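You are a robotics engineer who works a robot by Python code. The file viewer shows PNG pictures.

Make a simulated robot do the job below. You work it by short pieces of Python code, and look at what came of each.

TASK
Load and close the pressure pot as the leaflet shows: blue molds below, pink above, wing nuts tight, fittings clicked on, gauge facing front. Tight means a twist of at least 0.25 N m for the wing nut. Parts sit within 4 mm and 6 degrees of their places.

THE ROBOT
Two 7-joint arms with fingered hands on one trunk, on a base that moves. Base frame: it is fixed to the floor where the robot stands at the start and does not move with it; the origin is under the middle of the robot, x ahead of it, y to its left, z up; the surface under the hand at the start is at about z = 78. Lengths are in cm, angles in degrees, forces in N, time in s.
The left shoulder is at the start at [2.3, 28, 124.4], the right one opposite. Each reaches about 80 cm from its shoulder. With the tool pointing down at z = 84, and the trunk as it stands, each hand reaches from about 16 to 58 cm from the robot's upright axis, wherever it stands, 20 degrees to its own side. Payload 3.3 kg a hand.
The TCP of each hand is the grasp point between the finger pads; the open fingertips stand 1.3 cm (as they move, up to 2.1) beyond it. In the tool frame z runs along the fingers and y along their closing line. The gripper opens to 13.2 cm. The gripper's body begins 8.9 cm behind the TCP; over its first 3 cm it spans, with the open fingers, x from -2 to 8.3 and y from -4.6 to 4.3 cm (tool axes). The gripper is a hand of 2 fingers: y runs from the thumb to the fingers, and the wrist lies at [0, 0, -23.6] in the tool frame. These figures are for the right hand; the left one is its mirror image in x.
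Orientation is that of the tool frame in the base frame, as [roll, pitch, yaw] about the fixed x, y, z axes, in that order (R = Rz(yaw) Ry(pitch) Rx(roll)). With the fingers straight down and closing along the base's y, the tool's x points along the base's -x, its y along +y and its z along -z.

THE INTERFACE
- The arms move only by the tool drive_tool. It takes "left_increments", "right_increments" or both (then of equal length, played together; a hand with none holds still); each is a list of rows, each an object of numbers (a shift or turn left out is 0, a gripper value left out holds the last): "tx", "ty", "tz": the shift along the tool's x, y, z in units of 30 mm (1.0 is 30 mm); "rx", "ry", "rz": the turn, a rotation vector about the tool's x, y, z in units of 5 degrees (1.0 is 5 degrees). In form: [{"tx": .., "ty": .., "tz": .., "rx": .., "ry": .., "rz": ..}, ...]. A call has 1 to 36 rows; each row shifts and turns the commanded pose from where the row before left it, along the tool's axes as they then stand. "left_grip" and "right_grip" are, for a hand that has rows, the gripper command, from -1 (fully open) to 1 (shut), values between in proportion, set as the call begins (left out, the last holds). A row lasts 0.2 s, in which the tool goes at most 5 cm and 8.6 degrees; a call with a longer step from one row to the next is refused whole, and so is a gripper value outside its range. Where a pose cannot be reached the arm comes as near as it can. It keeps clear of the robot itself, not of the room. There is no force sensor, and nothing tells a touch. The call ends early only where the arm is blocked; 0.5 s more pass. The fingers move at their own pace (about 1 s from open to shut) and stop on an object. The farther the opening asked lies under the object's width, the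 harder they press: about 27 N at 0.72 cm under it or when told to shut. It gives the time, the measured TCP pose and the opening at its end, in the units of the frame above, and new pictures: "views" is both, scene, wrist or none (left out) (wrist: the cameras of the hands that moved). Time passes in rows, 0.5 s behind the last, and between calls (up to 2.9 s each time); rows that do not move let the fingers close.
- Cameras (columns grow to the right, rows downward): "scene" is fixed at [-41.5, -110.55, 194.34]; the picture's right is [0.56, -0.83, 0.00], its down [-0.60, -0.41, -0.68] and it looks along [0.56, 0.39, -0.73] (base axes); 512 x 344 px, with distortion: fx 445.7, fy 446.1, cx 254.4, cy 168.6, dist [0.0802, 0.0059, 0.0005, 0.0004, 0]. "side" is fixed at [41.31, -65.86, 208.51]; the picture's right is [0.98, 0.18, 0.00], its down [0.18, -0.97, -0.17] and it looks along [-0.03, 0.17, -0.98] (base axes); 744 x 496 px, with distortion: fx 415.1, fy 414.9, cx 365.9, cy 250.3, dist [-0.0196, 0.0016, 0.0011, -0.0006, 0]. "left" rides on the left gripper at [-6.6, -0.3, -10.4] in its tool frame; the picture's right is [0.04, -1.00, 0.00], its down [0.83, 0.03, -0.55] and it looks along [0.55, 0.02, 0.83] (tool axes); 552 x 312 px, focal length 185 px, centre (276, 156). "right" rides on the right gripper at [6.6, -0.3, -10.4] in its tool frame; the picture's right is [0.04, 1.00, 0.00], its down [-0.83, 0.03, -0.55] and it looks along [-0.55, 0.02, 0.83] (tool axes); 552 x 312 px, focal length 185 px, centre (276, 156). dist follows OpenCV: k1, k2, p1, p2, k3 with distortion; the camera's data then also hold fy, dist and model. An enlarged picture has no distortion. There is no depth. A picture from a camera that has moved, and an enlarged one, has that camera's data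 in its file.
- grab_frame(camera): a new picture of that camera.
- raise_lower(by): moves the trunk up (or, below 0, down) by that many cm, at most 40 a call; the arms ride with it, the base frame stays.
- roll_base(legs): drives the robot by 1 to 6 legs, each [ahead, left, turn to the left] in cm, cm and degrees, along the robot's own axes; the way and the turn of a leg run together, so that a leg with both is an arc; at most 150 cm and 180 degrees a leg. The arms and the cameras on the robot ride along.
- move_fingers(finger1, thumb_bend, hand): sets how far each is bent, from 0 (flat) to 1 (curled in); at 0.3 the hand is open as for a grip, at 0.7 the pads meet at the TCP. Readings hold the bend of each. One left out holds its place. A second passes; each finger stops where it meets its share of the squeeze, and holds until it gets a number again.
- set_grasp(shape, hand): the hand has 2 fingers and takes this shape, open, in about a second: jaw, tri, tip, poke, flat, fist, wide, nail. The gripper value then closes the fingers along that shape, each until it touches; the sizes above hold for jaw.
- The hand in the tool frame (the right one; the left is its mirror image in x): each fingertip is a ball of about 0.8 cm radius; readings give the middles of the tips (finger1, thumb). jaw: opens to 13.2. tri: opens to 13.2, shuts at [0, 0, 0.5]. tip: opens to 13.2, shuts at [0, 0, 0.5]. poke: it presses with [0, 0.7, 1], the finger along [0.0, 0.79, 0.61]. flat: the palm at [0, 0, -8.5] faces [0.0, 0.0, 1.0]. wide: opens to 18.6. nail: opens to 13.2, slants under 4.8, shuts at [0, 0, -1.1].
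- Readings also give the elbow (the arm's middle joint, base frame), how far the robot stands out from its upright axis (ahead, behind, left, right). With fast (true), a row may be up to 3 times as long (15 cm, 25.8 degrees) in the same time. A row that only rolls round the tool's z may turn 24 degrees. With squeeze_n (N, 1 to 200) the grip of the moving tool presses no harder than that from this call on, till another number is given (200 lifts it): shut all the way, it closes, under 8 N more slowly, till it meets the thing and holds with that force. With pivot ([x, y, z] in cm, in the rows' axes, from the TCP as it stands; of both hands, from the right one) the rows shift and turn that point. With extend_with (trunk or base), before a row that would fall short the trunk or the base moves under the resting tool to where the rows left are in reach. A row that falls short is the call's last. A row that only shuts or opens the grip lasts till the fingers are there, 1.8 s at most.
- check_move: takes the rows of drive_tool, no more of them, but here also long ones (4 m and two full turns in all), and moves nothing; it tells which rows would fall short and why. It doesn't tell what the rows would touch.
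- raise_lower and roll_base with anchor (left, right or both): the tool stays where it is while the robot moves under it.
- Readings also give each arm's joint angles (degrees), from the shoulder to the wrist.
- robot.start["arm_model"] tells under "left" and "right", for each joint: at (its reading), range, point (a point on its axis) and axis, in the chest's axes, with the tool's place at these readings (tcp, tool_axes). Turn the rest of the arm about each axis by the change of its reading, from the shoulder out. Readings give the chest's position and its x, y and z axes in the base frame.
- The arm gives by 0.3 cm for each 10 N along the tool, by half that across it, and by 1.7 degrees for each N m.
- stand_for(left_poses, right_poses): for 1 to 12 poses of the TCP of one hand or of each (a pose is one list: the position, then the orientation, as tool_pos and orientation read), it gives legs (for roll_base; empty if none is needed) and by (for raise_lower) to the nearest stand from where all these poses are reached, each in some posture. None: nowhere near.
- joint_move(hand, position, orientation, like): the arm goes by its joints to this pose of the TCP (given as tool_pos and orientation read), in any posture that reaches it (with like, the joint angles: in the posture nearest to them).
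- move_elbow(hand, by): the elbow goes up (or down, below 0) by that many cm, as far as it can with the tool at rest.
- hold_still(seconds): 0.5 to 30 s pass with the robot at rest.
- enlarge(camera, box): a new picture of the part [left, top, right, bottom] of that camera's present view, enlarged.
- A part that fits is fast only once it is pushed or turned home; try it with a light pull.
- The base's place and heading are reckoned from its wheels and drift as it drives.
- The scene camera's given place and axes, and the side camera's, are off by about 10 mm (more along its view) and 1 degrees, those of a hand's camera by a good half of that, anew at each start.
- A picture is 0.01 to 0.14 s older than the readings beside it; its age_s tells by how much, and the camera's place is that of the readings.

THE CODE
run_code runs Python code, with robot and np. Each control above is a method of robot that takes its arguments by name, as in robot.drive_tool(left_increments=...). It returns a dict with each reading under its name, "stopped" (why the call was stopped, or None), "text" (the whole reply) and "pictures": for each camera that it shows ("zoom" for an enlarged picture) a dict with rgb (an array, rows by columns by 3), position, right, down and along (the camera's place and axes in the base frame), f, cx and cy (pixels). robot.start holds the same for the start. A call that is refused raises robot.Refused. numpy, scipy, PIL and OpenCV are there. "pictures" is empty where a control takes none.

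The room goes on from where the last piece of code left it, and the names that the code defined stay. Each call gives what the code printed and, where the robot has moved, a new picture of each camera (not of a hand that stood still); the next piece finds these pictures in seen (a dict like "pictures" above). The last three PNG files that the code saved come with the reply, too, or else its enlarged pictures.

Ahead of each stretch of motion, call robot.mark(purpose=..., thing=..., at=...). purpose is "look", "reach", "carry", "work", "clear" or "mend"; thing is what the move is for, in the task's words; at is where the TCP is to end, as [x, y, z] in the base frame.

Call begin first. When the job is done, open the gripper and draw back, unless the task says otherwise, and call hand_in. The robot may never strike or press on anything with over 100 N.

Request:
begin()

```text
The code runs in /workdir/runs/start0.
time_s: 0.0
left_tool_pos: [34.75, -0.26, 108.0]
left_orientation: [179.8, -0.2, 179.9]
left_finger_gap: 13.18
left_shape: jaw
left_bend: [0.3, 0.3]
left_fingertips: [[0.01, 7.42, 0.51], [0.01, -7.5, 0.55]]
left_joint angles: [126.6, -11.4, -104.6, 81.3, -73.4, 37.7, -86.3]
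left_elbow: [25.31, 19.49, 140.32]
right_tool_pos: [39.33, -40.82, 109.72]
right_orientation: [179.9, 0.0, 180.0]
right_finger_gap: 13.19
right_shape: jaw
right_bend: [0.3, 0.3]
right_fingertips: [[-0.03, 7.4, 0.52], [-0.01, -7.34, 0.45]]
right_joint angles: [-30.2, 145.6, 23.3, 96.8, -60.6, 41.7, 45.4]
right_elbow: [17.3, -43.61, 144.07]
trunk travel left (down, up): [-52.5, 23.6]
robot x, y, heading: [-0.14, -0.05, -0.3]
stands out: [44.3, 28.0, 33.9, 51.2]
chest position: [0.74, -0.24, 124.34]
chest axes: [[0.9998, 0.0, -0.0182], [0.0, 1.0, 0.0019], [0.0182, -0.0019, 0.9998]]
at 0 s; pictures: scene, right, left, side
```

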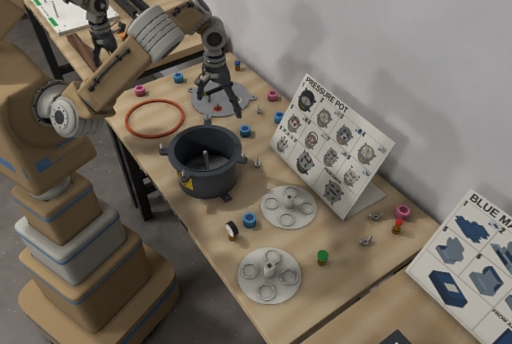

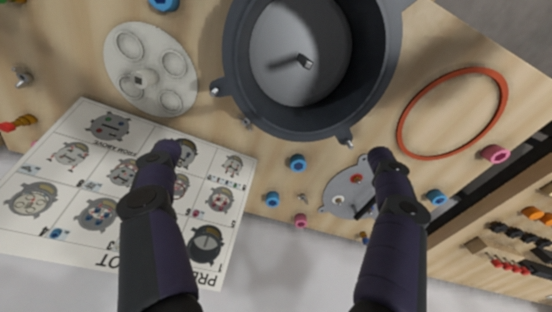

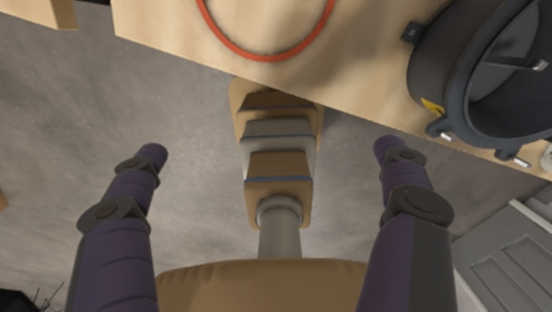

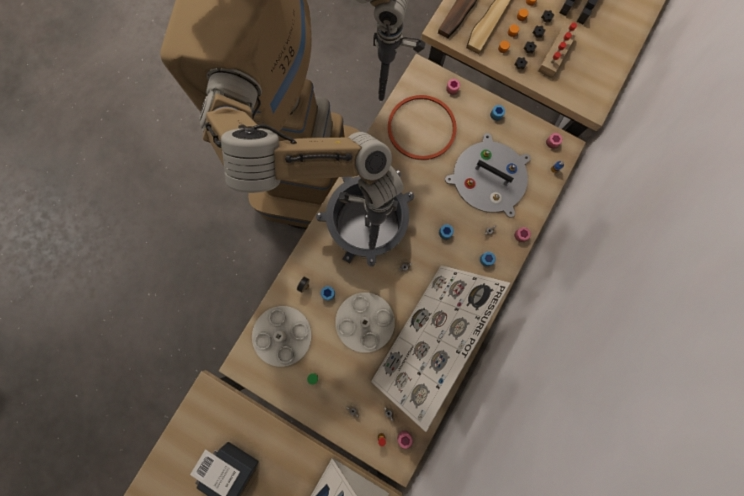

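```python
from PIL import Image
import cv2
def save(rgb,name,scale=1):
    im=Image.fromarray(np.asarray(rgb).astype(np.uint8))
    if scale!=1: im=im.resize((int(im.width*scale),int(im.height*scale)),Image.LANCZOS)
    im.save(name)
r=robot.enlarge(camera='scene',box=[265,65,405,225])
print(r['text']); z=r['pictures']['zoom']; print({k:(v if k!='rgb' else v.shape) for k,v in z.items()})
save(z['rgb'],'a.png')
r=robot.enlarge(camera='side',box=[365,255,525,435])
save(r['pictures']['zoom']['rgb'],'b.png')
print(robot.start.keys()); print(robot.start['arm_model'])
for k,p in robot.start['pictures'].items(): print(k,{a:(b if a!='rgb' else b.shape) for a,b in p.items()})
```

```text
2.17 times; it has an f, cx and cy of its own
{'position': array([ -41.5 , -110.55,  194.34]), 'right': array([ 0.5642, -0.8257,  0.    ]), 'down': array([-0.6027, -0.4118, -0.6835]), 'along': array([ 0.5643,  0.3856, -0.73  ]), 'f': 966.8, 'cx': 82.8, 'cy': 223.5, 'age_s': 0.032, 'rgb': (346, 512, 3)}
dict_keys(['stopped', 'text', 'time_s', 'left_tool_pos', 'left_orientation', 'left_finger_gap', 'left_shape', 'left_bend', 'left_fingertips', 'left_joint angles', 'left_elbow', 'right_tool_pos', 'right_orientation', 'right_finger_gap', 'right_shape', 'right_bend', 'right_fingertips', 'right_joint angles', 'right_elbow', 'trunk travel left (down, up)', 'robot x, y, heading', 'stands out', 'chest position', 'chest axes', 'pictures', 'arm_model'])
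{'left': {'at': [126.59, -11.39, -104.56, 81.27, -73.38, 37.74, -86.25], 'range': [[-66.0, 170.0], [-23.0, 147.0], [-147.0, 147.0], [2.0, 144.0], [-84.0, 84.0], [-115.0, 115.0], [-172.0, 172.0]], 'point': [[1.56, 21.65, 0.05], [1.56, 28.26, 0.04], [8.42, 26.54, 5.17], [24.41, 19.85, 16.26], [28.92, 0.54, 13.65], [33.36, 0.24, 8.15], [33.47, 0.22, 2.65]], 'axis': [[0.0, -1.0, 0.0019], [-0.599, 0.0015, 0.8008], [-0.785, 0.1964, -0.5875], [0.6195, 0.2451, -0.7458], [-0.7763, 0.0501, -0.6284], [0.0654, 0.9979, -0.0013], [-0.0206, 0.0026, 0.9998]], 'slides': [False, False, False, False, False, False, False], 'tcp': [33.84, 0.18, -15.48], 'tool_axes': [[-0.9998, 0.0, -0.0206], [0.0, 1.0, -0.0026], [0.0206, -0.0026, -0.9998]]}, 'right': {'at': [-30.18, 145.58, 23.28, 96.84, -60.6, 41.74, 45.42], 'range': [[-66.0, 170.0], [-23.0, 147.0], [-147.0, 147.0], [2.0, 144.0], [-84.0, 84.0], [-115.0, 115.0], [-172.0, 172.0]], 'point': [[1.56, -21.18, 0.13], [1.56, -27.79, 0.14], [5.16, -32.71, 6.4], [16.13, -43.29, 20.23], [34.46, -37.03, 15.24], [37.93, -40.35, 10.04], [38.05, -40.37, 4.54]], 'axis': [[0.0, -1.0, 0.0019], [-0.8663, 0.001, 0.4996], [0.4121, -0.5639, 0.7156], [-0.083, 0.7589, 0.6458], [0.5172, -0.5211, 0.6789], [0.7013, 0.7127, 0.0128], [0.0216, -0.0034, -0.9998]], 'slides': [False, False, False, False, False, False, False], 'tcp': [38.44, -40.43, -13.59], 'tool_axes': [[-0.9998, -0.0007, -0.0216], [-0.0006, 1.0, -0.0034], [0.0216, -0.0034, -0.9998]]}}
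scene {'position': array([ -41.5 , -110.55,  194.34]), 'right': array([ 0.5642, -0.8257,  0.    ]), 'down': array([-0.6027, -0.4118, -0.6835]), 'along': array([ 0.5643,  0.3856, -0.73  ]), 'f': 445.7, 'cx': 254.4, 'cy': 168.6, 'fy': 446.1, 'dist': array([0.0802, 0.0059, 0.0005, 0.0004, 0.    ]), 'model': 'radial', 'age_s': 0.032, 'rgb': (344, 512, 3)}
right {'position': array([ 32.7 , -41.14, 120.14]), 'right': array([-4.30e-02,  9.99e-01, -5.00e-04]), 'down': array([0.8324, 0.036 , 0.5531]), 'along': array([ 0.5526,  0.0234, -0.8331]), 'f': 185.1, 'cx': 276.0, 'cy': 156.0, 'age_s': 0.025, 'rgb': (312, 552, 3)}
left {'position': array([ 41.32,  -0.57, 118.38]), 'right': array([-0.0423, -0.9991, -0.0018]), 'down': array([-0.8311,  0.0343,  0.5551]), 'along': array([-0.5545,  0.025 , -0.8318]), 'f': 185.1, 'cx': 276.0, 'cy': 156.0, 'age_s': 0.026, 'rgb': (312, 552, 3)}
side {'position': array([ 41.31, -65.86, 208.51]), 'right': array([0.9829, 0.1841, 0.    ]), 'down': array([ 0.1813, -0.9682, -0.1725]), 'along': array([-0.0317,  0.1695, -0.985 ]), 'f': 415.1, 'cx': 365.9, 'cy': 250.3, 'fy': 414.9, 'dist': array([-0.0196,  0.0016,  0.0011, -0.0006,  0.    ]), 'model': 'radial', 'age_s': 0.027, 'rgb': (496, 744, 3)}
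at 0 s; pictures: a.png, b.png
```

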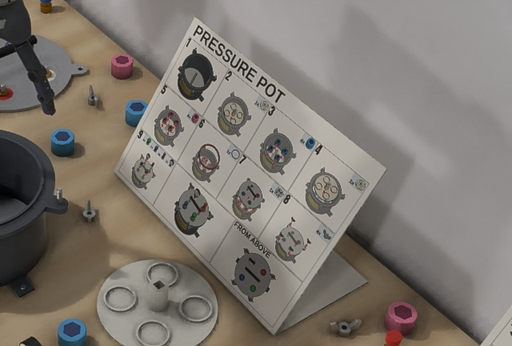

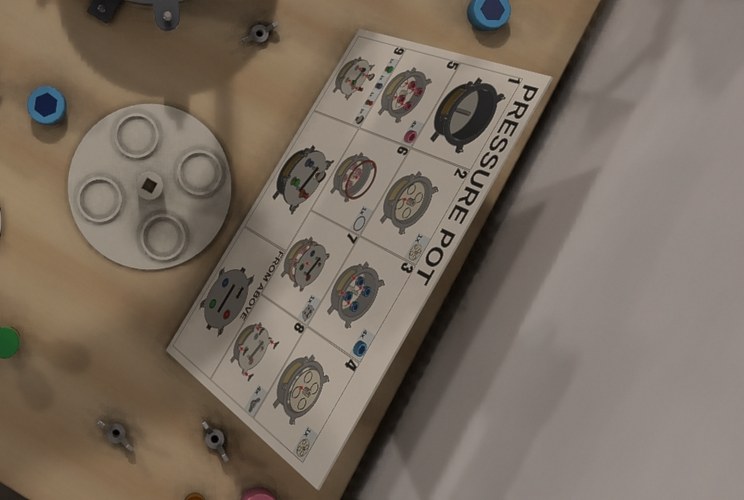

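```python
def zoom(cam,box):
    return robot.enlarge(camera=cam,box=[int(round(b)) for b in box])['pictures']['zoom']
def zc(cam,c,k=6):
    W,H={'scene':(512,344),'side':(744,496),'left':(552,312),'right':(552,312)}[cam]
    w=W/k/2;h=H/k/2
    x=min(max(c[0],w),W-w);y=min(max(c[1],h),H-h)
    return zoom(cam,[x-w,y-h,x+w,y+h])
a=zc('scene',(310,112));b=zc('scene',(345,150));c=zc('scene',(320,178))
print(a['f'],a['rgb'].shape)
save(a['rgb'],'a.png',2);save(b['rgb'],'b.png',2);save(c['rgb'],'c.png',2)
```

```text
2662.5 (346, 512, 3)
at 0 s; pictures: a.png, b.png, c.png
```

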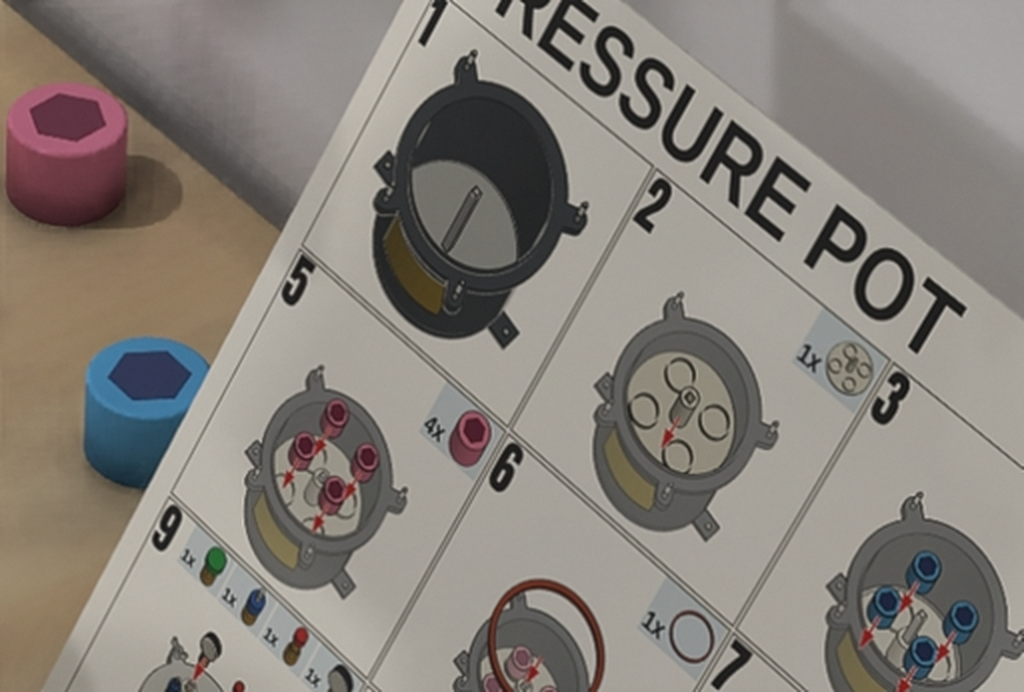

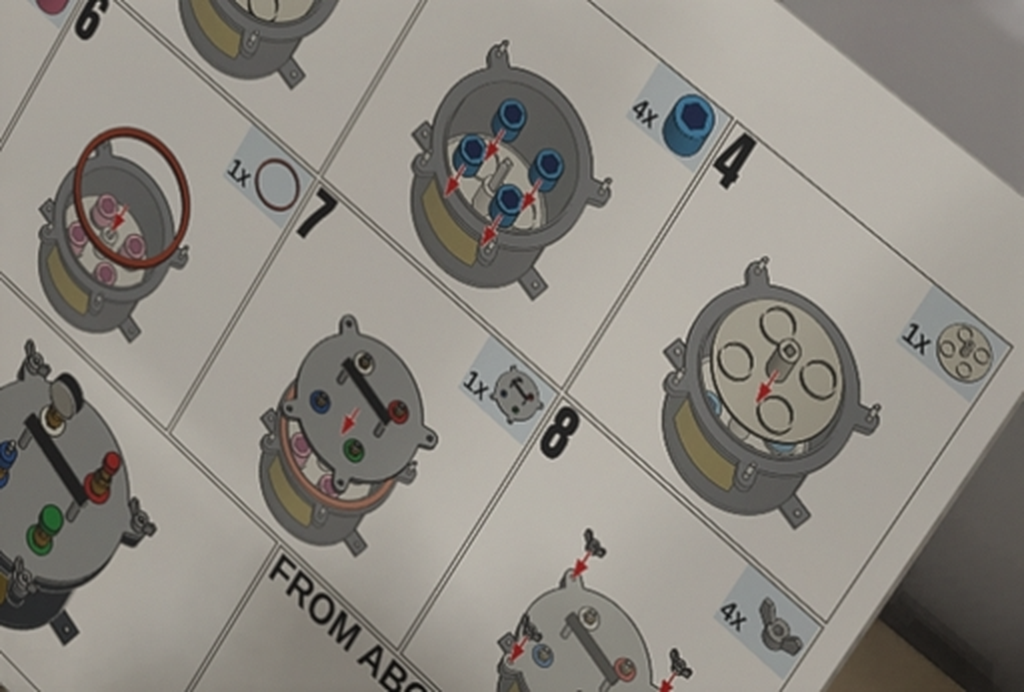

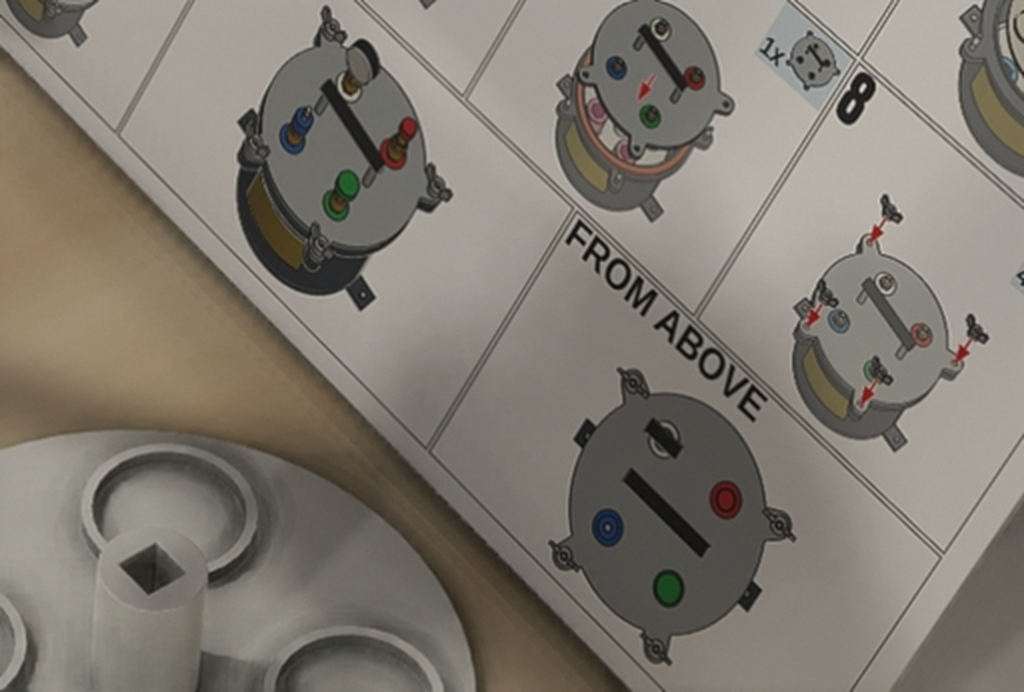

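```python
def camR(c): return np.array([c['right'],c['down'],c['along']],float)
def proj(c,P):
    P=np.asarray(P,float); q=(P-np.array(c['position']))@camR(c).T
    x=q[...,0]/q[...,2]; y=q[...,1]/q[...,2]
    if c.get('dist') is not None:
        k1,k2,p1,p2,k3=c['dist']; r2=x*x+y*y; s=1+k1*r2+k2*r2*r2+k3*r2**3
        x,y=x*s+2*p1*x*y+p2*(r2+2*x*x), y*s+p1*(r2+2*y*y)+2*p2*x*y
    return np.stack([c['f']*x+c['cx'],c.get('fy',c['f'])*y+c['cy']],-1)
def ray(c,uv):
    uv=np.asarray(uv,float)
    x=(uv[...,0]-c['cx'])/c['f']; y=(uv[...,1]-c['cy'])/c.get('fy',c['f'])
    if c.get('dist') is not None:
        k1,k2,p1,p2,k3=c['dist']; x0,y0=x.copy(),y.copy()
        for i in range(20):
            r2=x*x+y*y; s=1+k1*r2+k2*r2*r2+k3*r2**3
            x,y=(x0-2*p1*x*y-p2*(r2+2*x*x))/s,(y0-p1*(r2+2*y*y)-2*p2*x*y)/s
    d=np.stack([x,y,np.ones_like(x)],-1)@np.linalg.inv(camR(c)).T
    return d/np.linalg.norm(d,axis=-1,keepdims=True)
def hit(c,uv,z):
    d=ray(c,uv); o=np.array(c['position']); t=(z-o[2])/d[...,2]
    return o+d*t[...,None]
def tri(obs):
    A=np.zeros((3,3));b=np.zeros(3)
    for c,uv in obs:
        d=ray(c,uv);M=np.eye(3)-np.outer(d,d);A+=M;b+=M@np.array(c['position'])
    p=np.linalg.solve(A,b)
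    e=[np.linalg.norm(np.cross(ray(c,uv),p-np.array(c['position']))) for c,uv in obs]
    return p,np.round(e,2)
S0=robot.start['pictures']
def mosaic(cam,box,k=6):
    # returns a virtual undistorted camera
    c=S0[cam]; W,H=c['rgb'].shape[1],c['rgb'].shape[0]
    w=W/k;h=H/k
    nx=int(np.ceil((box[2]-box[0])/(w*0.8)));ny=int(np.ceil((box[3]-box[1])/(h*0.8)))
    tiles=[]
    for i in range(nx):
        for j in range(ny):
            tiles.append(zc(cam,(box[0]+(i+.5)*(box[2]-box[0])/nx,box[1]+(j+.5)*(box[3]-box[1])/ny),k))
    F=c['f']*k
    xs=[];ys=[]
    for t in tiles:
        hh,ww=t['rgb'].shape[:2]
        xs+=[-t['cx']/t['f'],(ww-t['cx'])/t['f']];ys+=[-t['cy']/t['f'],(hh-t['cy'])/t['f']]
    cx=-min(xs)*F;cy=-min(ys)*F;WW=int((max(xs)-min(xs))*F);HH=int((max(ys)-min(ys))*F)
    acc=np.zeros((HH,WW,3),np.float32);wt=np.zeros((HH,WW),np.float32)
    for t in tiles:
        s=F/t['f'];M=np.array([[s,0,cx-s*t['cx']],[0,s,cy-s*t['cy']]])
        hh,ww=t['rgb'].shape[:2]
        m=np.minimum(np.minimum(np.arange(hh),np.arange(hh)[::-1])[:,None],np.minimum(np.arange(ww),np.arange(ww)[::-1])[None,:]).astype(np.float32)
        m=np.clip(m,0,30)+1e-3
        mm=cv2.warpAffine(m,M,(WW,HH))
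        acc+=cv2.warpAffine(t['rgb'].astype(np.float32),M,(WW,HH),flags=cv2.INTER_CUBIC,borderMode=cv2.BORDER_REPLICATE)*mm[...,None];wt+=mm
    out=np.clip(acc/np.maximum(wt,1e-6)[...,None],0,255).astype(np.uint8)
    return dict(rgb=out,position=tiles[0]['position'],right=tiles[0]['right'],down=tiles[0]['down'],along=tiles[0]['along'],f=F,cx=cx,cy=cy)
Msc=mosaic('scene',[110,50,430,320])
Msd=mosaic('side',[240,65,590,460])
print(Msc['rgb'].shape,Msd['rgb'].shape)
def m_of(M,cam,uv): 
    return proj(M,np.array(S0[cam]['position'])+100*ray(S0[cam],uv))
cor=[(305,73),(395,143),(344,219),(269,144)]
src=np.float32([m_of(Msc,'scene',p) for p in cor])
Hh=cv2.getPerspectiveTransform(src,np.float32([[40,40],[1440,40],[1440,1190],[40,1190]]))
L=cv2.warpPerspective(Msc['rgb'],Hh,(1480,1230),flags=cv2.INTER_CUBIC)
save(L,'a.png')
save(Msc['rgb'],'b.png',0.75);save(Msd['rgb'],'c.png',0.6)
```

```text
(1686, 2027, 3) (2502, 2340, 3)
at 0 s; pictures: a.png, b.png, c.png
```

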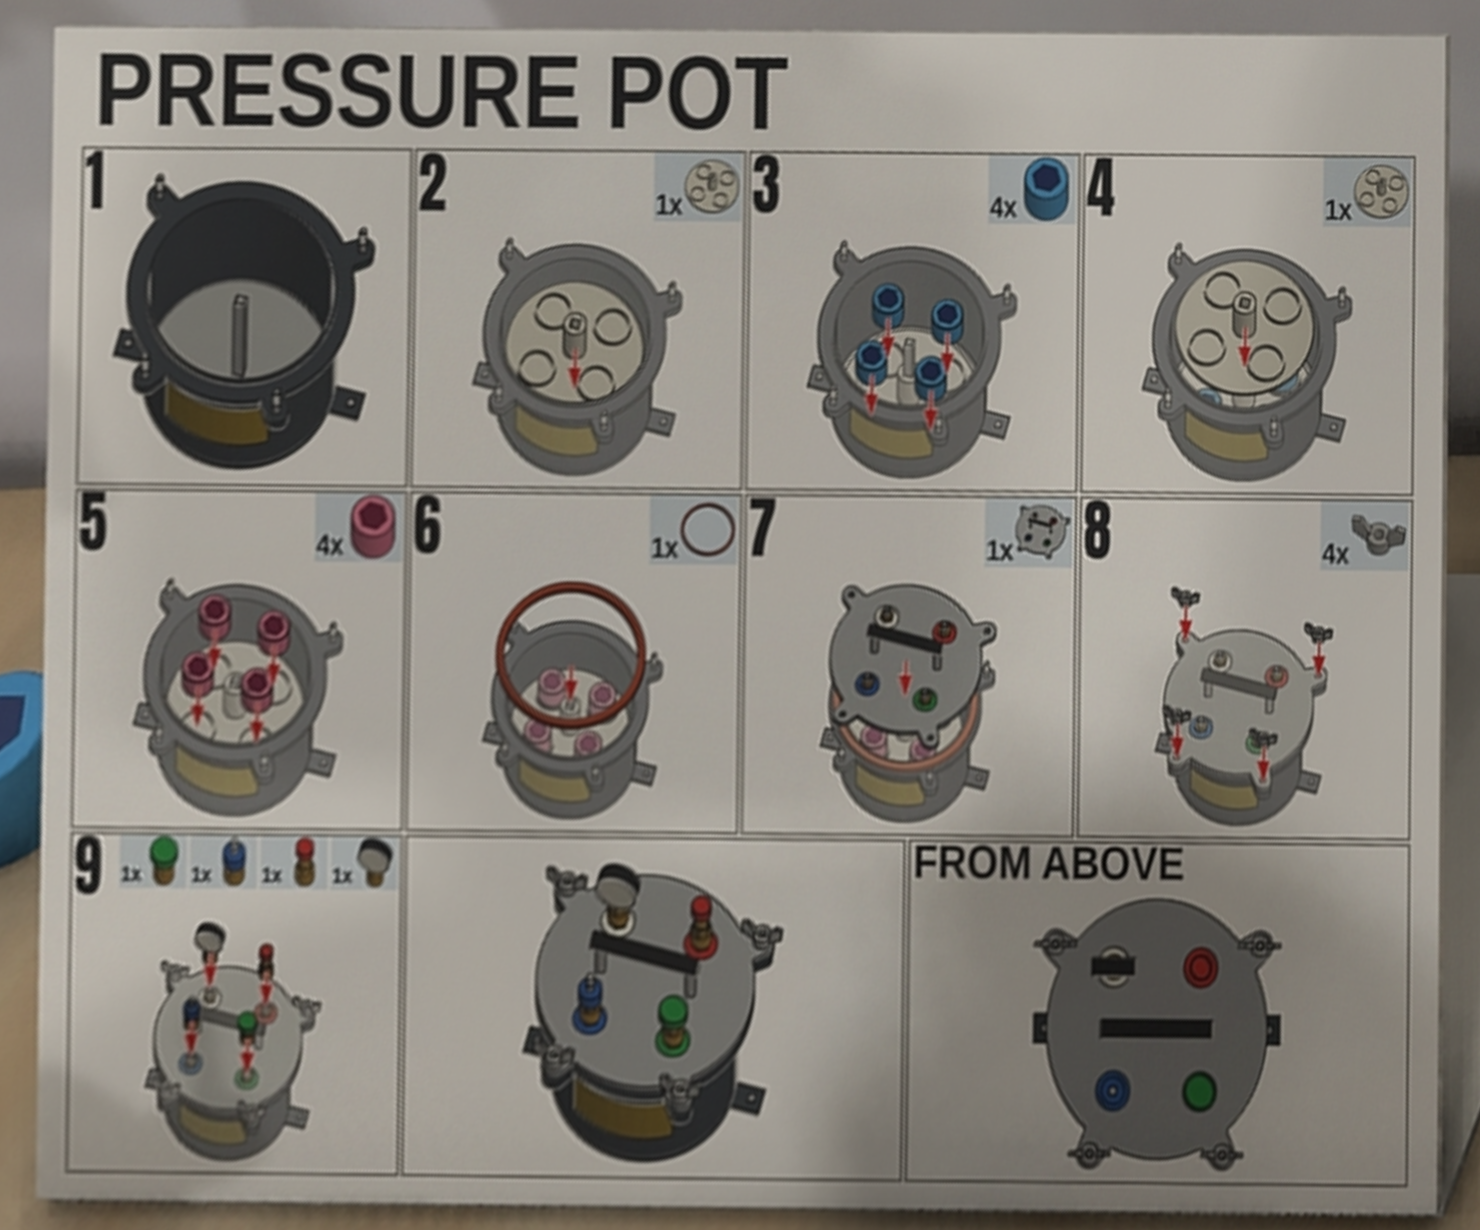

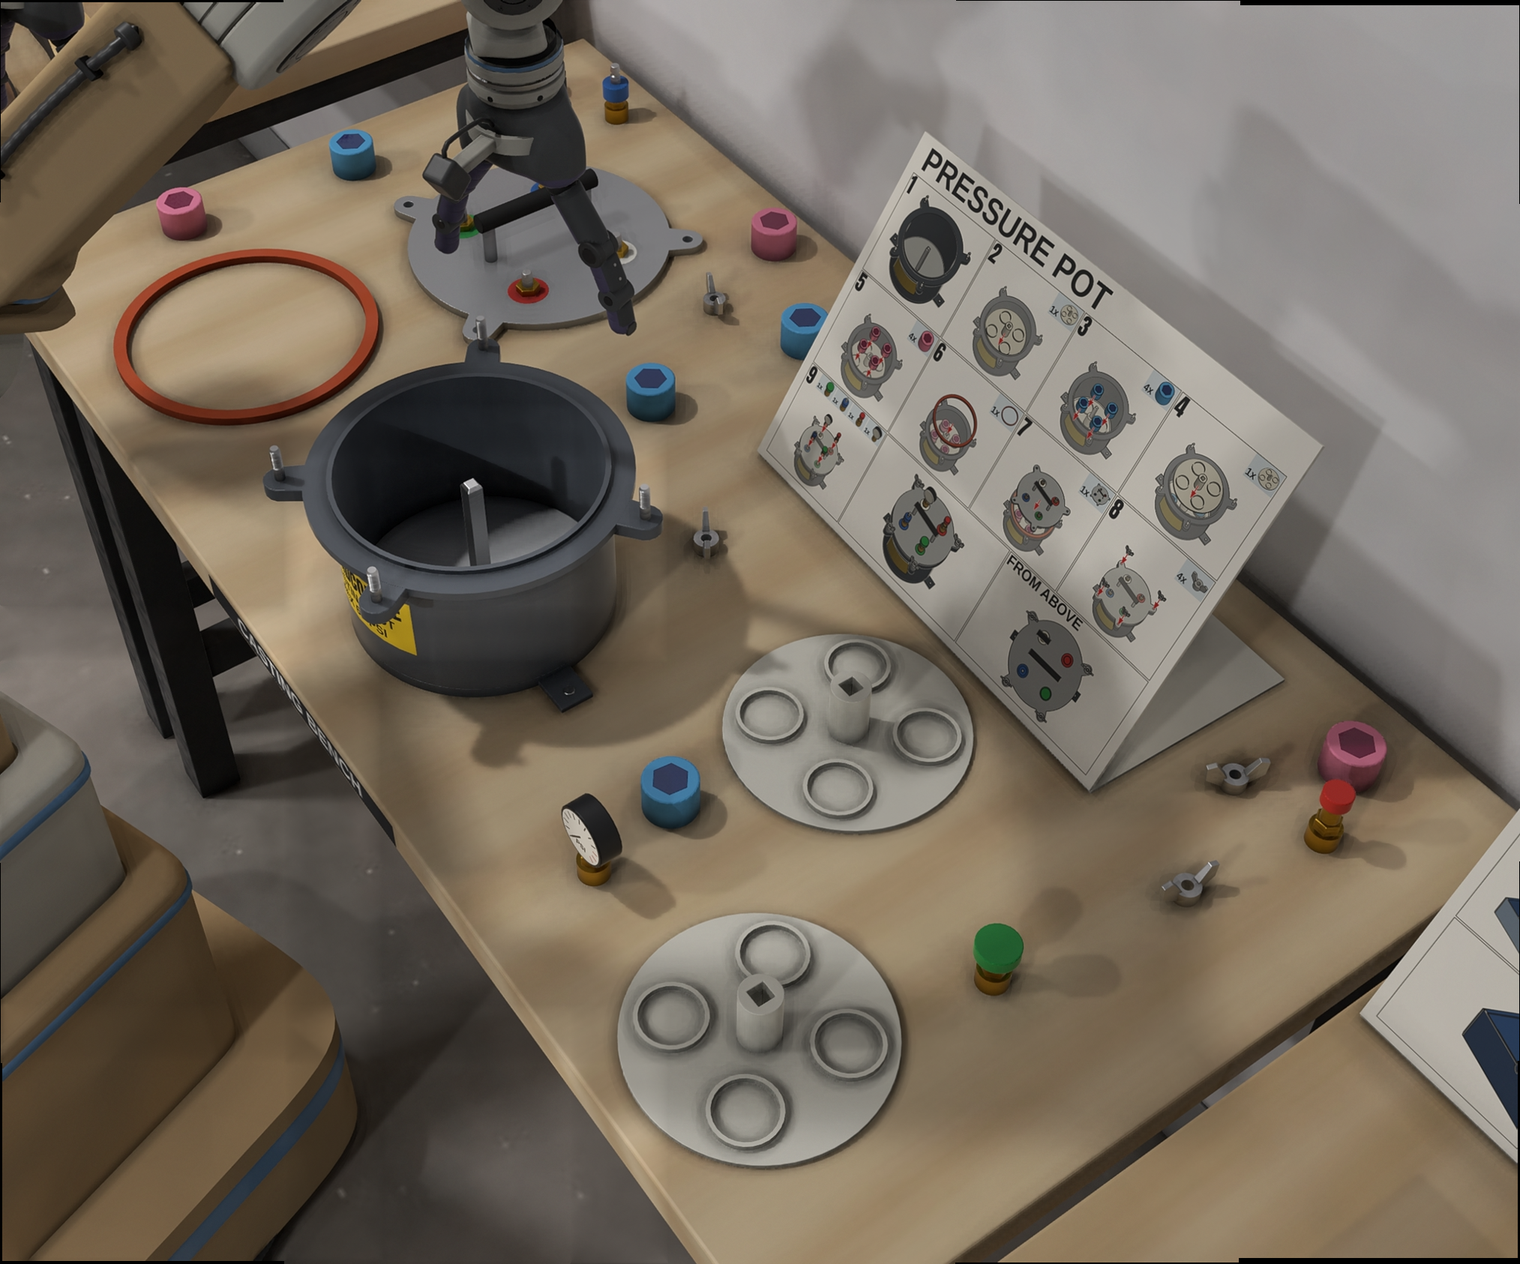

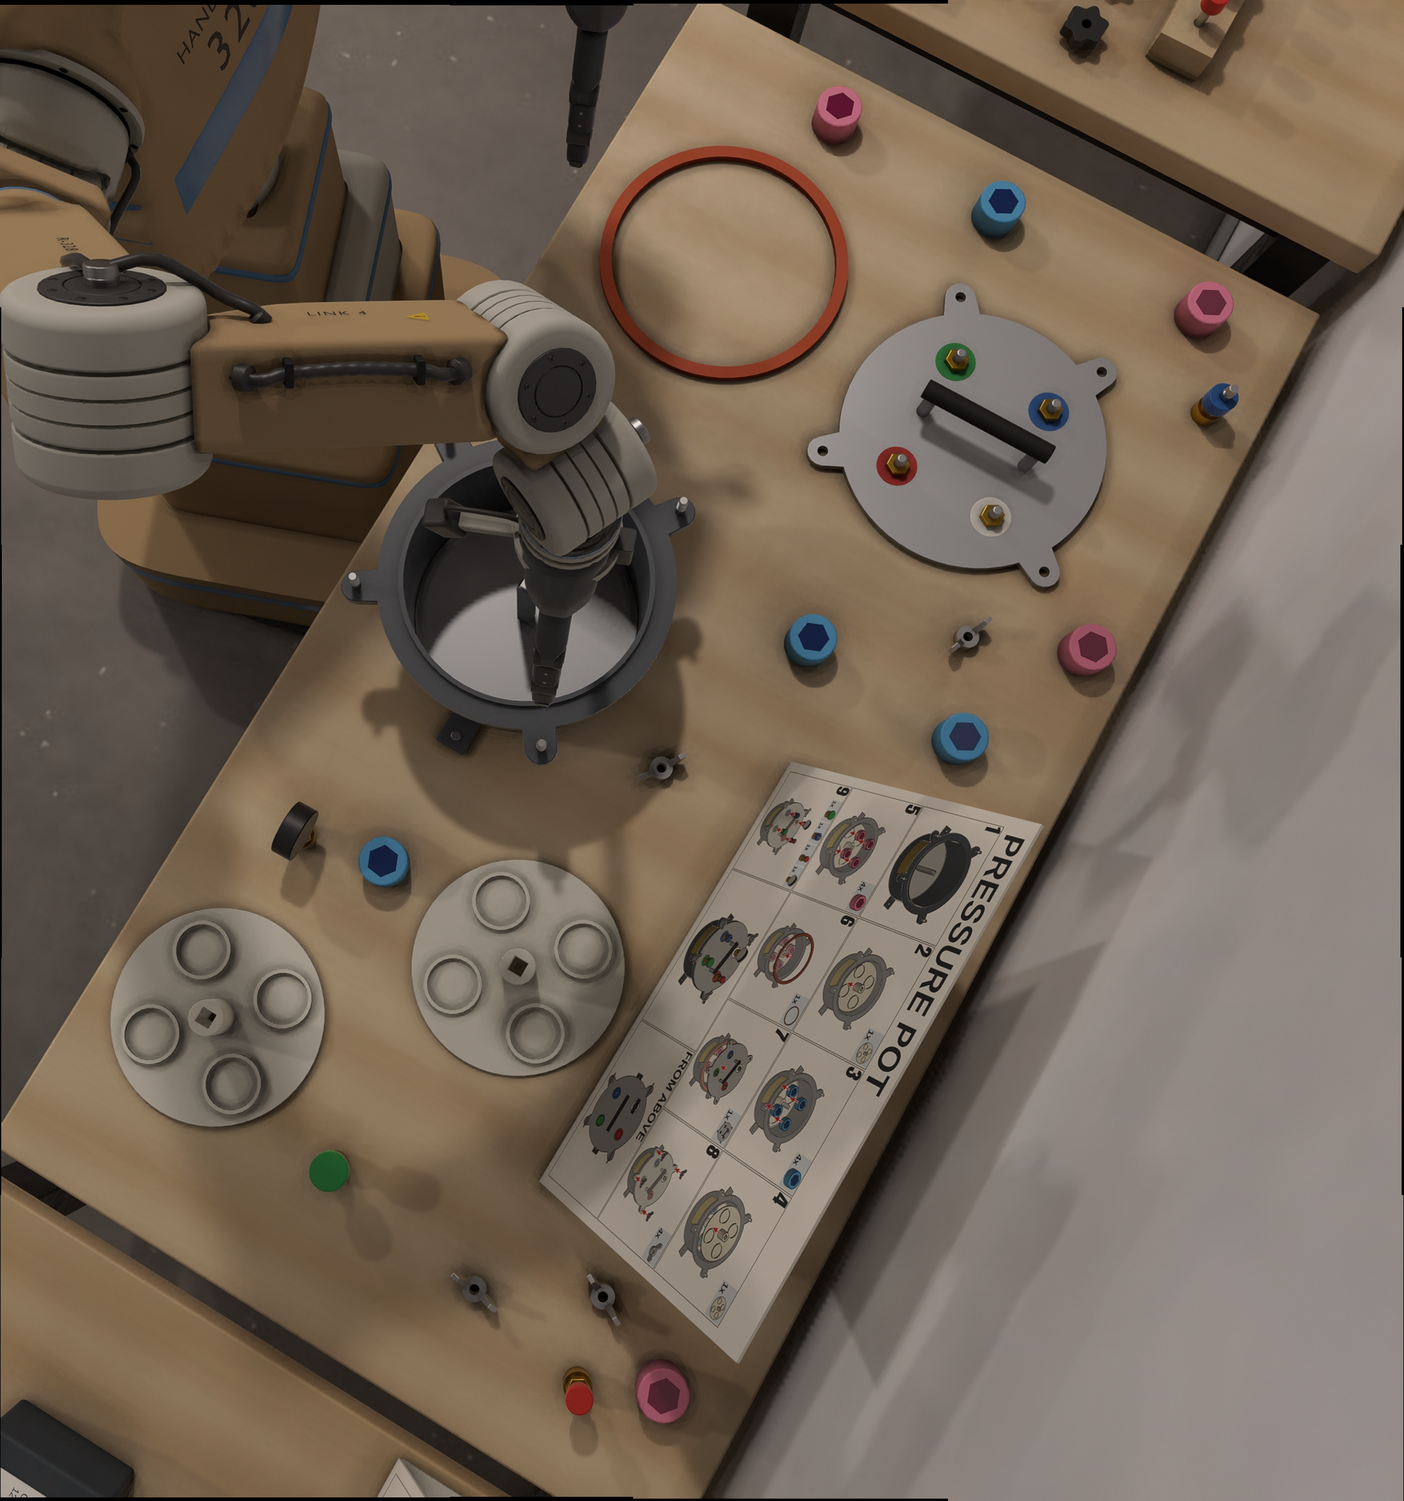

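```python
def mosaic(cam,box,k=6,ov=0.85):
    c=S0[cam]; W,H=c['rgb'].shape[1],c['rgb'].shape[0]
    w=W/k;h=H/k
    nx=max(1,int(np.ceil((box[2]-box[0]-w)/(w*ov)))+1);ny=max(1,int(np.ceil((box[3]-box[1]-h)/(h*ov)))+1)
    cxs=np.linspace(box[0]+w/2,box[2]-w/2,nx) if nx>1 else [(box[0]+box[2])/2]
    cys=np.linspace(box[1]+h/2,box[3]-h/2,ny) if ny>1 else [(box[1]+box[3])/2]
    tiles=[zc(cam,(x,y),k) for x in cxs for y in cys]
    F=c['f']*k
    xs=[];ys=[]
    for t in tiles:
        hh,ww=t['rgb'].shape[:2]
        xs+=[-t['cx']/t['f'],(ww-t['cx'])/t['f']];ys+=[-t['cy']/t['f'],(hh-t['cy'])/t['f']]
    cx=-min(xs)*F;cy=-min(ys)*F;WW=int((max(xs)-min(xs))*F);HH=int((max(ys)-min(ys))*F)
    acc=np.zeros((HH,WW,3),np.float32);wt=np.zeros((HH,WW),np.float32)
    for t in tiles:
        s=F/t['f'];M=np.array([[s,0,cx-s*t['cx']],[0,s,cy-s*t['cy']]])
        hh,ww=t['rgb'].shape[:2]
        m=np.minimum(np.minimum(np.arange(hh),np.arange(hh)[::-1])[:,None],np.minimum(np.arange(ww),np.arange(ww)[::-1])[None,:]).astype(np.float32)
        m=np.clip(m,0,30)+1e-3
        mm=cv2.warpAffine(m,M,(WW,HH))
        acc+=cv2.warpAffine(t['rgb'].astype(np.float32),M,(WW,HH),flags=cv2.INTER_CUBIC,borderMode=cv2.BORDER_REPLICATE)*mm[...,None];wt+=mm
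    out=np.clip(acc/np.maximum(wt,1e-6)[...,None],0,255).astype(np.uint8)
    return dict(rgb=out,position=np.array(tiles[0]['position']),right=tiles[0]['right'],down=tiles[0]['down'],along=tiles[0]['along'],f=F,cx=cx,cy=cy,name=cam)
import time
t=time.time()
Mr0=mosaic('right',[0,0,552,312],k=4)
Ml0=mosaic('left',[0,0,552,312],k=3)
print(time.time()-t,Mr0['rgb'].shape,Mr0['cx'],Mr0['cy'],Mr0['f'],Ml0['rgb'].shape,Ml0['cx'],Ml0['cy'])
save(Mr0['rgb'],'a.png',0.75);save(Ml0['rgb'],'b.png')
```

```text
31.465242624282837 (1248, 2208, 3) 1104.1491287315953 624.0842901526408 740.4 (936, 1656, 3) 828.1491354466857 468.0842939481267
at 0 s; pictures: a.png, b.png
```

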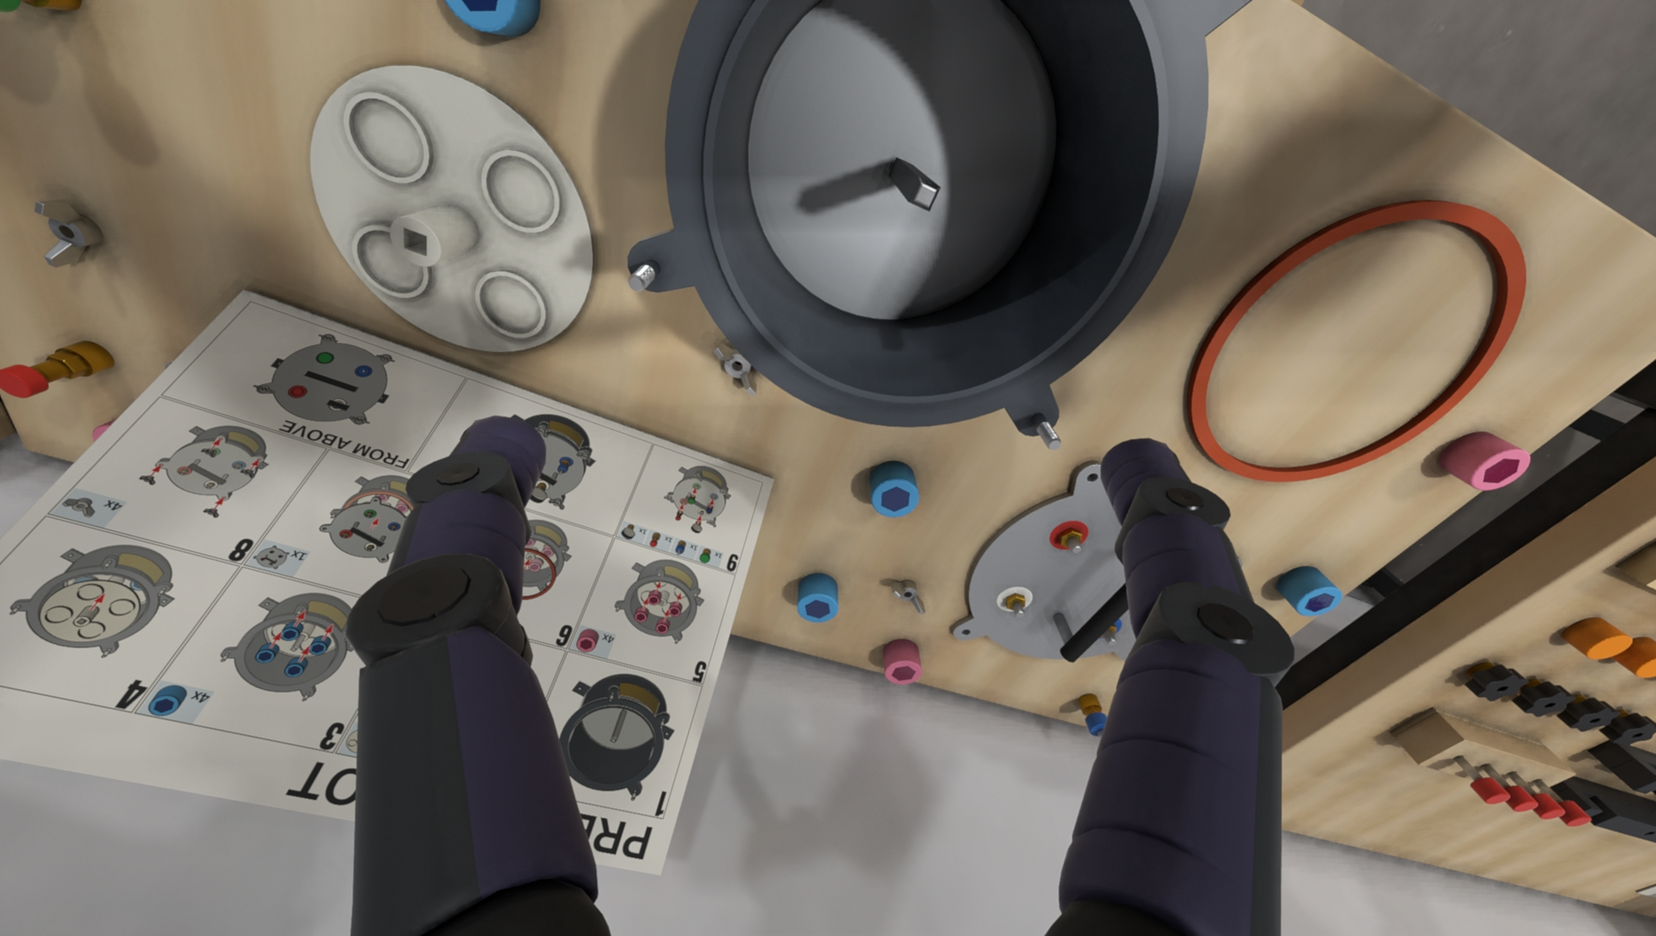

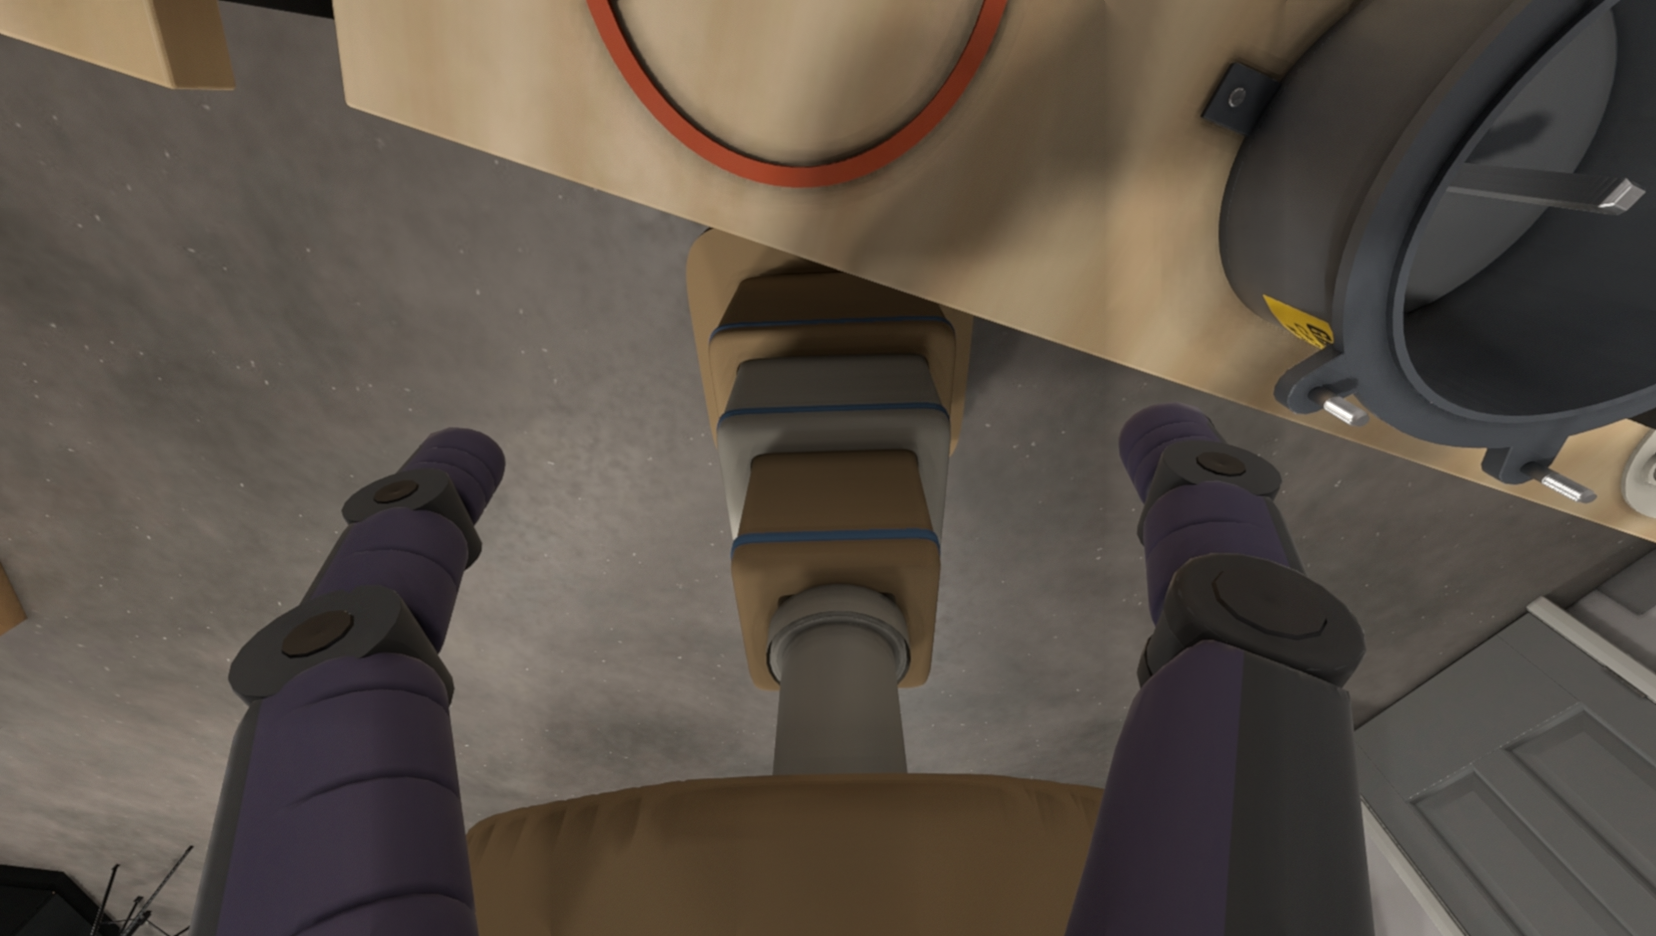

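```python
from PIL import ImageDraw
V={'sc':Msc,'sd':Msd,'r0':Mr0,'l0':Ml0}; sc_={'sc':.75,'sd':.6,'r0':.75,'l0':1}
raw={
'P1':dict(sc=(179,201),sd=(840,106),r0=(1503,466)),
'B1':dict(sc=(350,141),sd=(1003,201),r0=(1319,600)),
'P3':dict(sc=(774,220),sd=(1093,646),r0=(902,673)),
'B2':dict(sc=(651,377),sd=(814,637),r0=(895,499)),
'B3':dict(sc=(804,317),sd=(964,736),r0=(817,608)),
'B4':dict(sc=(671,779),sd=(383,860)),
'P4':dict(sc=(1356,741),sd=(664,1394)),
'SFL':dict(sc=(275,449),l0=(1358,417)),
'SFR':dict(sc=(373,570),sd=(354,578),l0=(1588,496)),
'SBR':dict(sc=(643,488),sd=(541,745),r0=(637,282)),
'SBL':dict(sc=(480,319),sd=(683,503),r0=(1053,443)),
'post':dict(sc=(472,485),r0=(927,197),l0=(1629,195)),
'T1':dict(sc=(850,686),sd=(518,966),r0=(415,241)),
'T2':dict(sc=(760,994),sd=(206,1017)),
'Lg':dict(sc=(408,205),sd=(961,296)),
'Lw':dict(sc=(686,239),sd=(1044,571),r0=(966,631)),
'Lr':dict(sd=(822,451),r0=(1092,478)),
'cTL':dict(sc=(926,131),sd=(1042,823),r0=(663,874)),
'cBL':dict(sc=(758,454),sd=(791,762),r0=(773,479)),
'cBR':dict(sc=(1089,792),sd=(540,1182),r0=(244,290)),
'cTR':dict(sc=(1323,447),sd=(738,1363)),
'N1':dict(sc=(714,300),sd=(968,636),r0=(908,593)),
'N2':dict(sc=(706,539),sd=(661,768),r0=(737,365)),
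'N3':dict(sc=(1235,775),sd=(602,1296)),
'N4':dict(sc=(1188,885),sd=(474,1289),r0=(66,232)),
'foot':dict(sc=(569,690),sd=(456,736)),
'corner':dict(sd=(697,4),l0=(348,105)),
'Fg':dict(sc=(998,943),sd=(329,1171)),
'Fr':dict(sc=(1338,791),sd=(579,1399)),
'Fb':dict(sc=(615,66),sd=(1233,390)),
}
OBS={n:{k:np.array(v)/sc_[k] for k,v in d.items()} for n,d in raw.items()}
def sheet(items,name,half=30,z=3,cols=8,gamma=1.0):
    S=2*half*z; rows=(len(items)+cols-1)//cols
    im=Image.new('RGB',(cols*S,rows*S)); d=ImageDraw.Draw(im)
    for i,(lab,rgb,uv) in enumerate(items):
        M=np.array([[z,0,S/2-z*uv[0]],[0,z,S/2-z*uv[1]]],float)
        t=cv2.warpAffine(rgb,M,(S,S),flags=cv2.INTER_CUBIC)
        if gamma!=1: t=(255*(t/255.)**gamma).astype(np.uint8)
        x,y=(i%cols)*S,(i//cols)*S
        im.paste(Image.fromarray(t),(x,y))
        for a,b in[(-14,-4),(4,14)]:
            d.line([x+S/2+a,y+S/2,x+S/2+b,y+S/2],fill=(0,255,0));d.line([x+S/2,y+S/2+a,x+S/2,y+S/2+b],fill=(0,255,0))
        d.point([x+S/2,y+S/2],fill=(255,0,0))
        d.text((x+2,y+2),lab,fill=(255,255,0)); d.rectangle([x,y,x+S,y+S],outline=(0,0,0))
    im.save(name)
it=[(n+' '+k,V[k]['rgb'],uv) for n,d in OBS.items() for k,uv in d.items()]
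sheet(it[:40],'a.png');sheet(it[40:],'b.png')
for n,d in OBS.items():
    p,e=tri([(V[k],uv) for k,uv in d.items()]);print(n,p.round(1),e)
```

```text
P1 [56.1 15.7 81.6] [1.54 1.2  0.51]
B1 [72.4  9.2 81.3] [1.66 1.31 0.41]
P3 [ 86.1 -30.6  80.5] [1.62 1.55 0.27]
B2 [ 61.9 -34.   80.4] [1.32 1.29 0.18]
B3 [ 76.  -40.5  80.4] [1.41 1.43 0.26]
B4 [ 28.4 -59.8  79.5] [0.96 0.96]
P4 [ 59.6 -98.5  78.5] [1.23 1.23]
SFL [ 27.5 -26.3  94.2] [0.49 0.49]
SFR [ 22.7 -39.4  94.7] [0.96 0.87 0.45]
SBR [ 40.  -49.6  93.7] [0.81 0.98 0.22]
SBL [ 47.8 -28.3  94. ] [1.09 0.97 0.2 ]
post [ 36.3 -36.9  90. ] [0.7  0.75 0.35]
T1 [ 41.2 -66.8  82.4] [0.93 1.23 0.42]
T2 [ 16.5 -75.2  81.2] [0.76 0.76]
Lg [70.7  0.7 78.5] [1.5 1.5]
Lw [ 81.7 -23.7  78. ] [1.59 1.42 0.28]
Lr [ 59.7 -15.9  79.4] [0.48 0.48]
cTL [ 75.9 -50.5 104. ] [1.52 1.39 0.4 ]
cBL [ 62.1 -45.   77.3] [1.29 1.44 0.39]
cBR [ 46.3 -84.3  77.5] [1.   1.34 0.6 ]
cTR [ 60.9 -89.8 102.4] [1.13 1.13]
N1 [ 75.8 -30.9  78.1] [1.53 1.44 0.3 ]
N2 [ 50.7 -47.6  78.1] [1.07 1.26 0.25]
N3 [ 53.4 -92.2  76.6] [1.17 1.17]
N4 [ 42.4 -93.6  78.3] [1.05 1.39 0.65]
foot [ 32.3 -47.7  77.3] [0.94 0.94]
corner [ 41.1 -11.5 133. ] [0.26 0.26]
Fg [ 29.1 -85.7  80.1] [0.87 0.87]
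Fr [ 52.6 -99.4  81. ] [1.14 1.14]
Fb [94.3 -6.5 83.7] [1.66 1.66]
at 0 s; pictures: a.png, b.png
```

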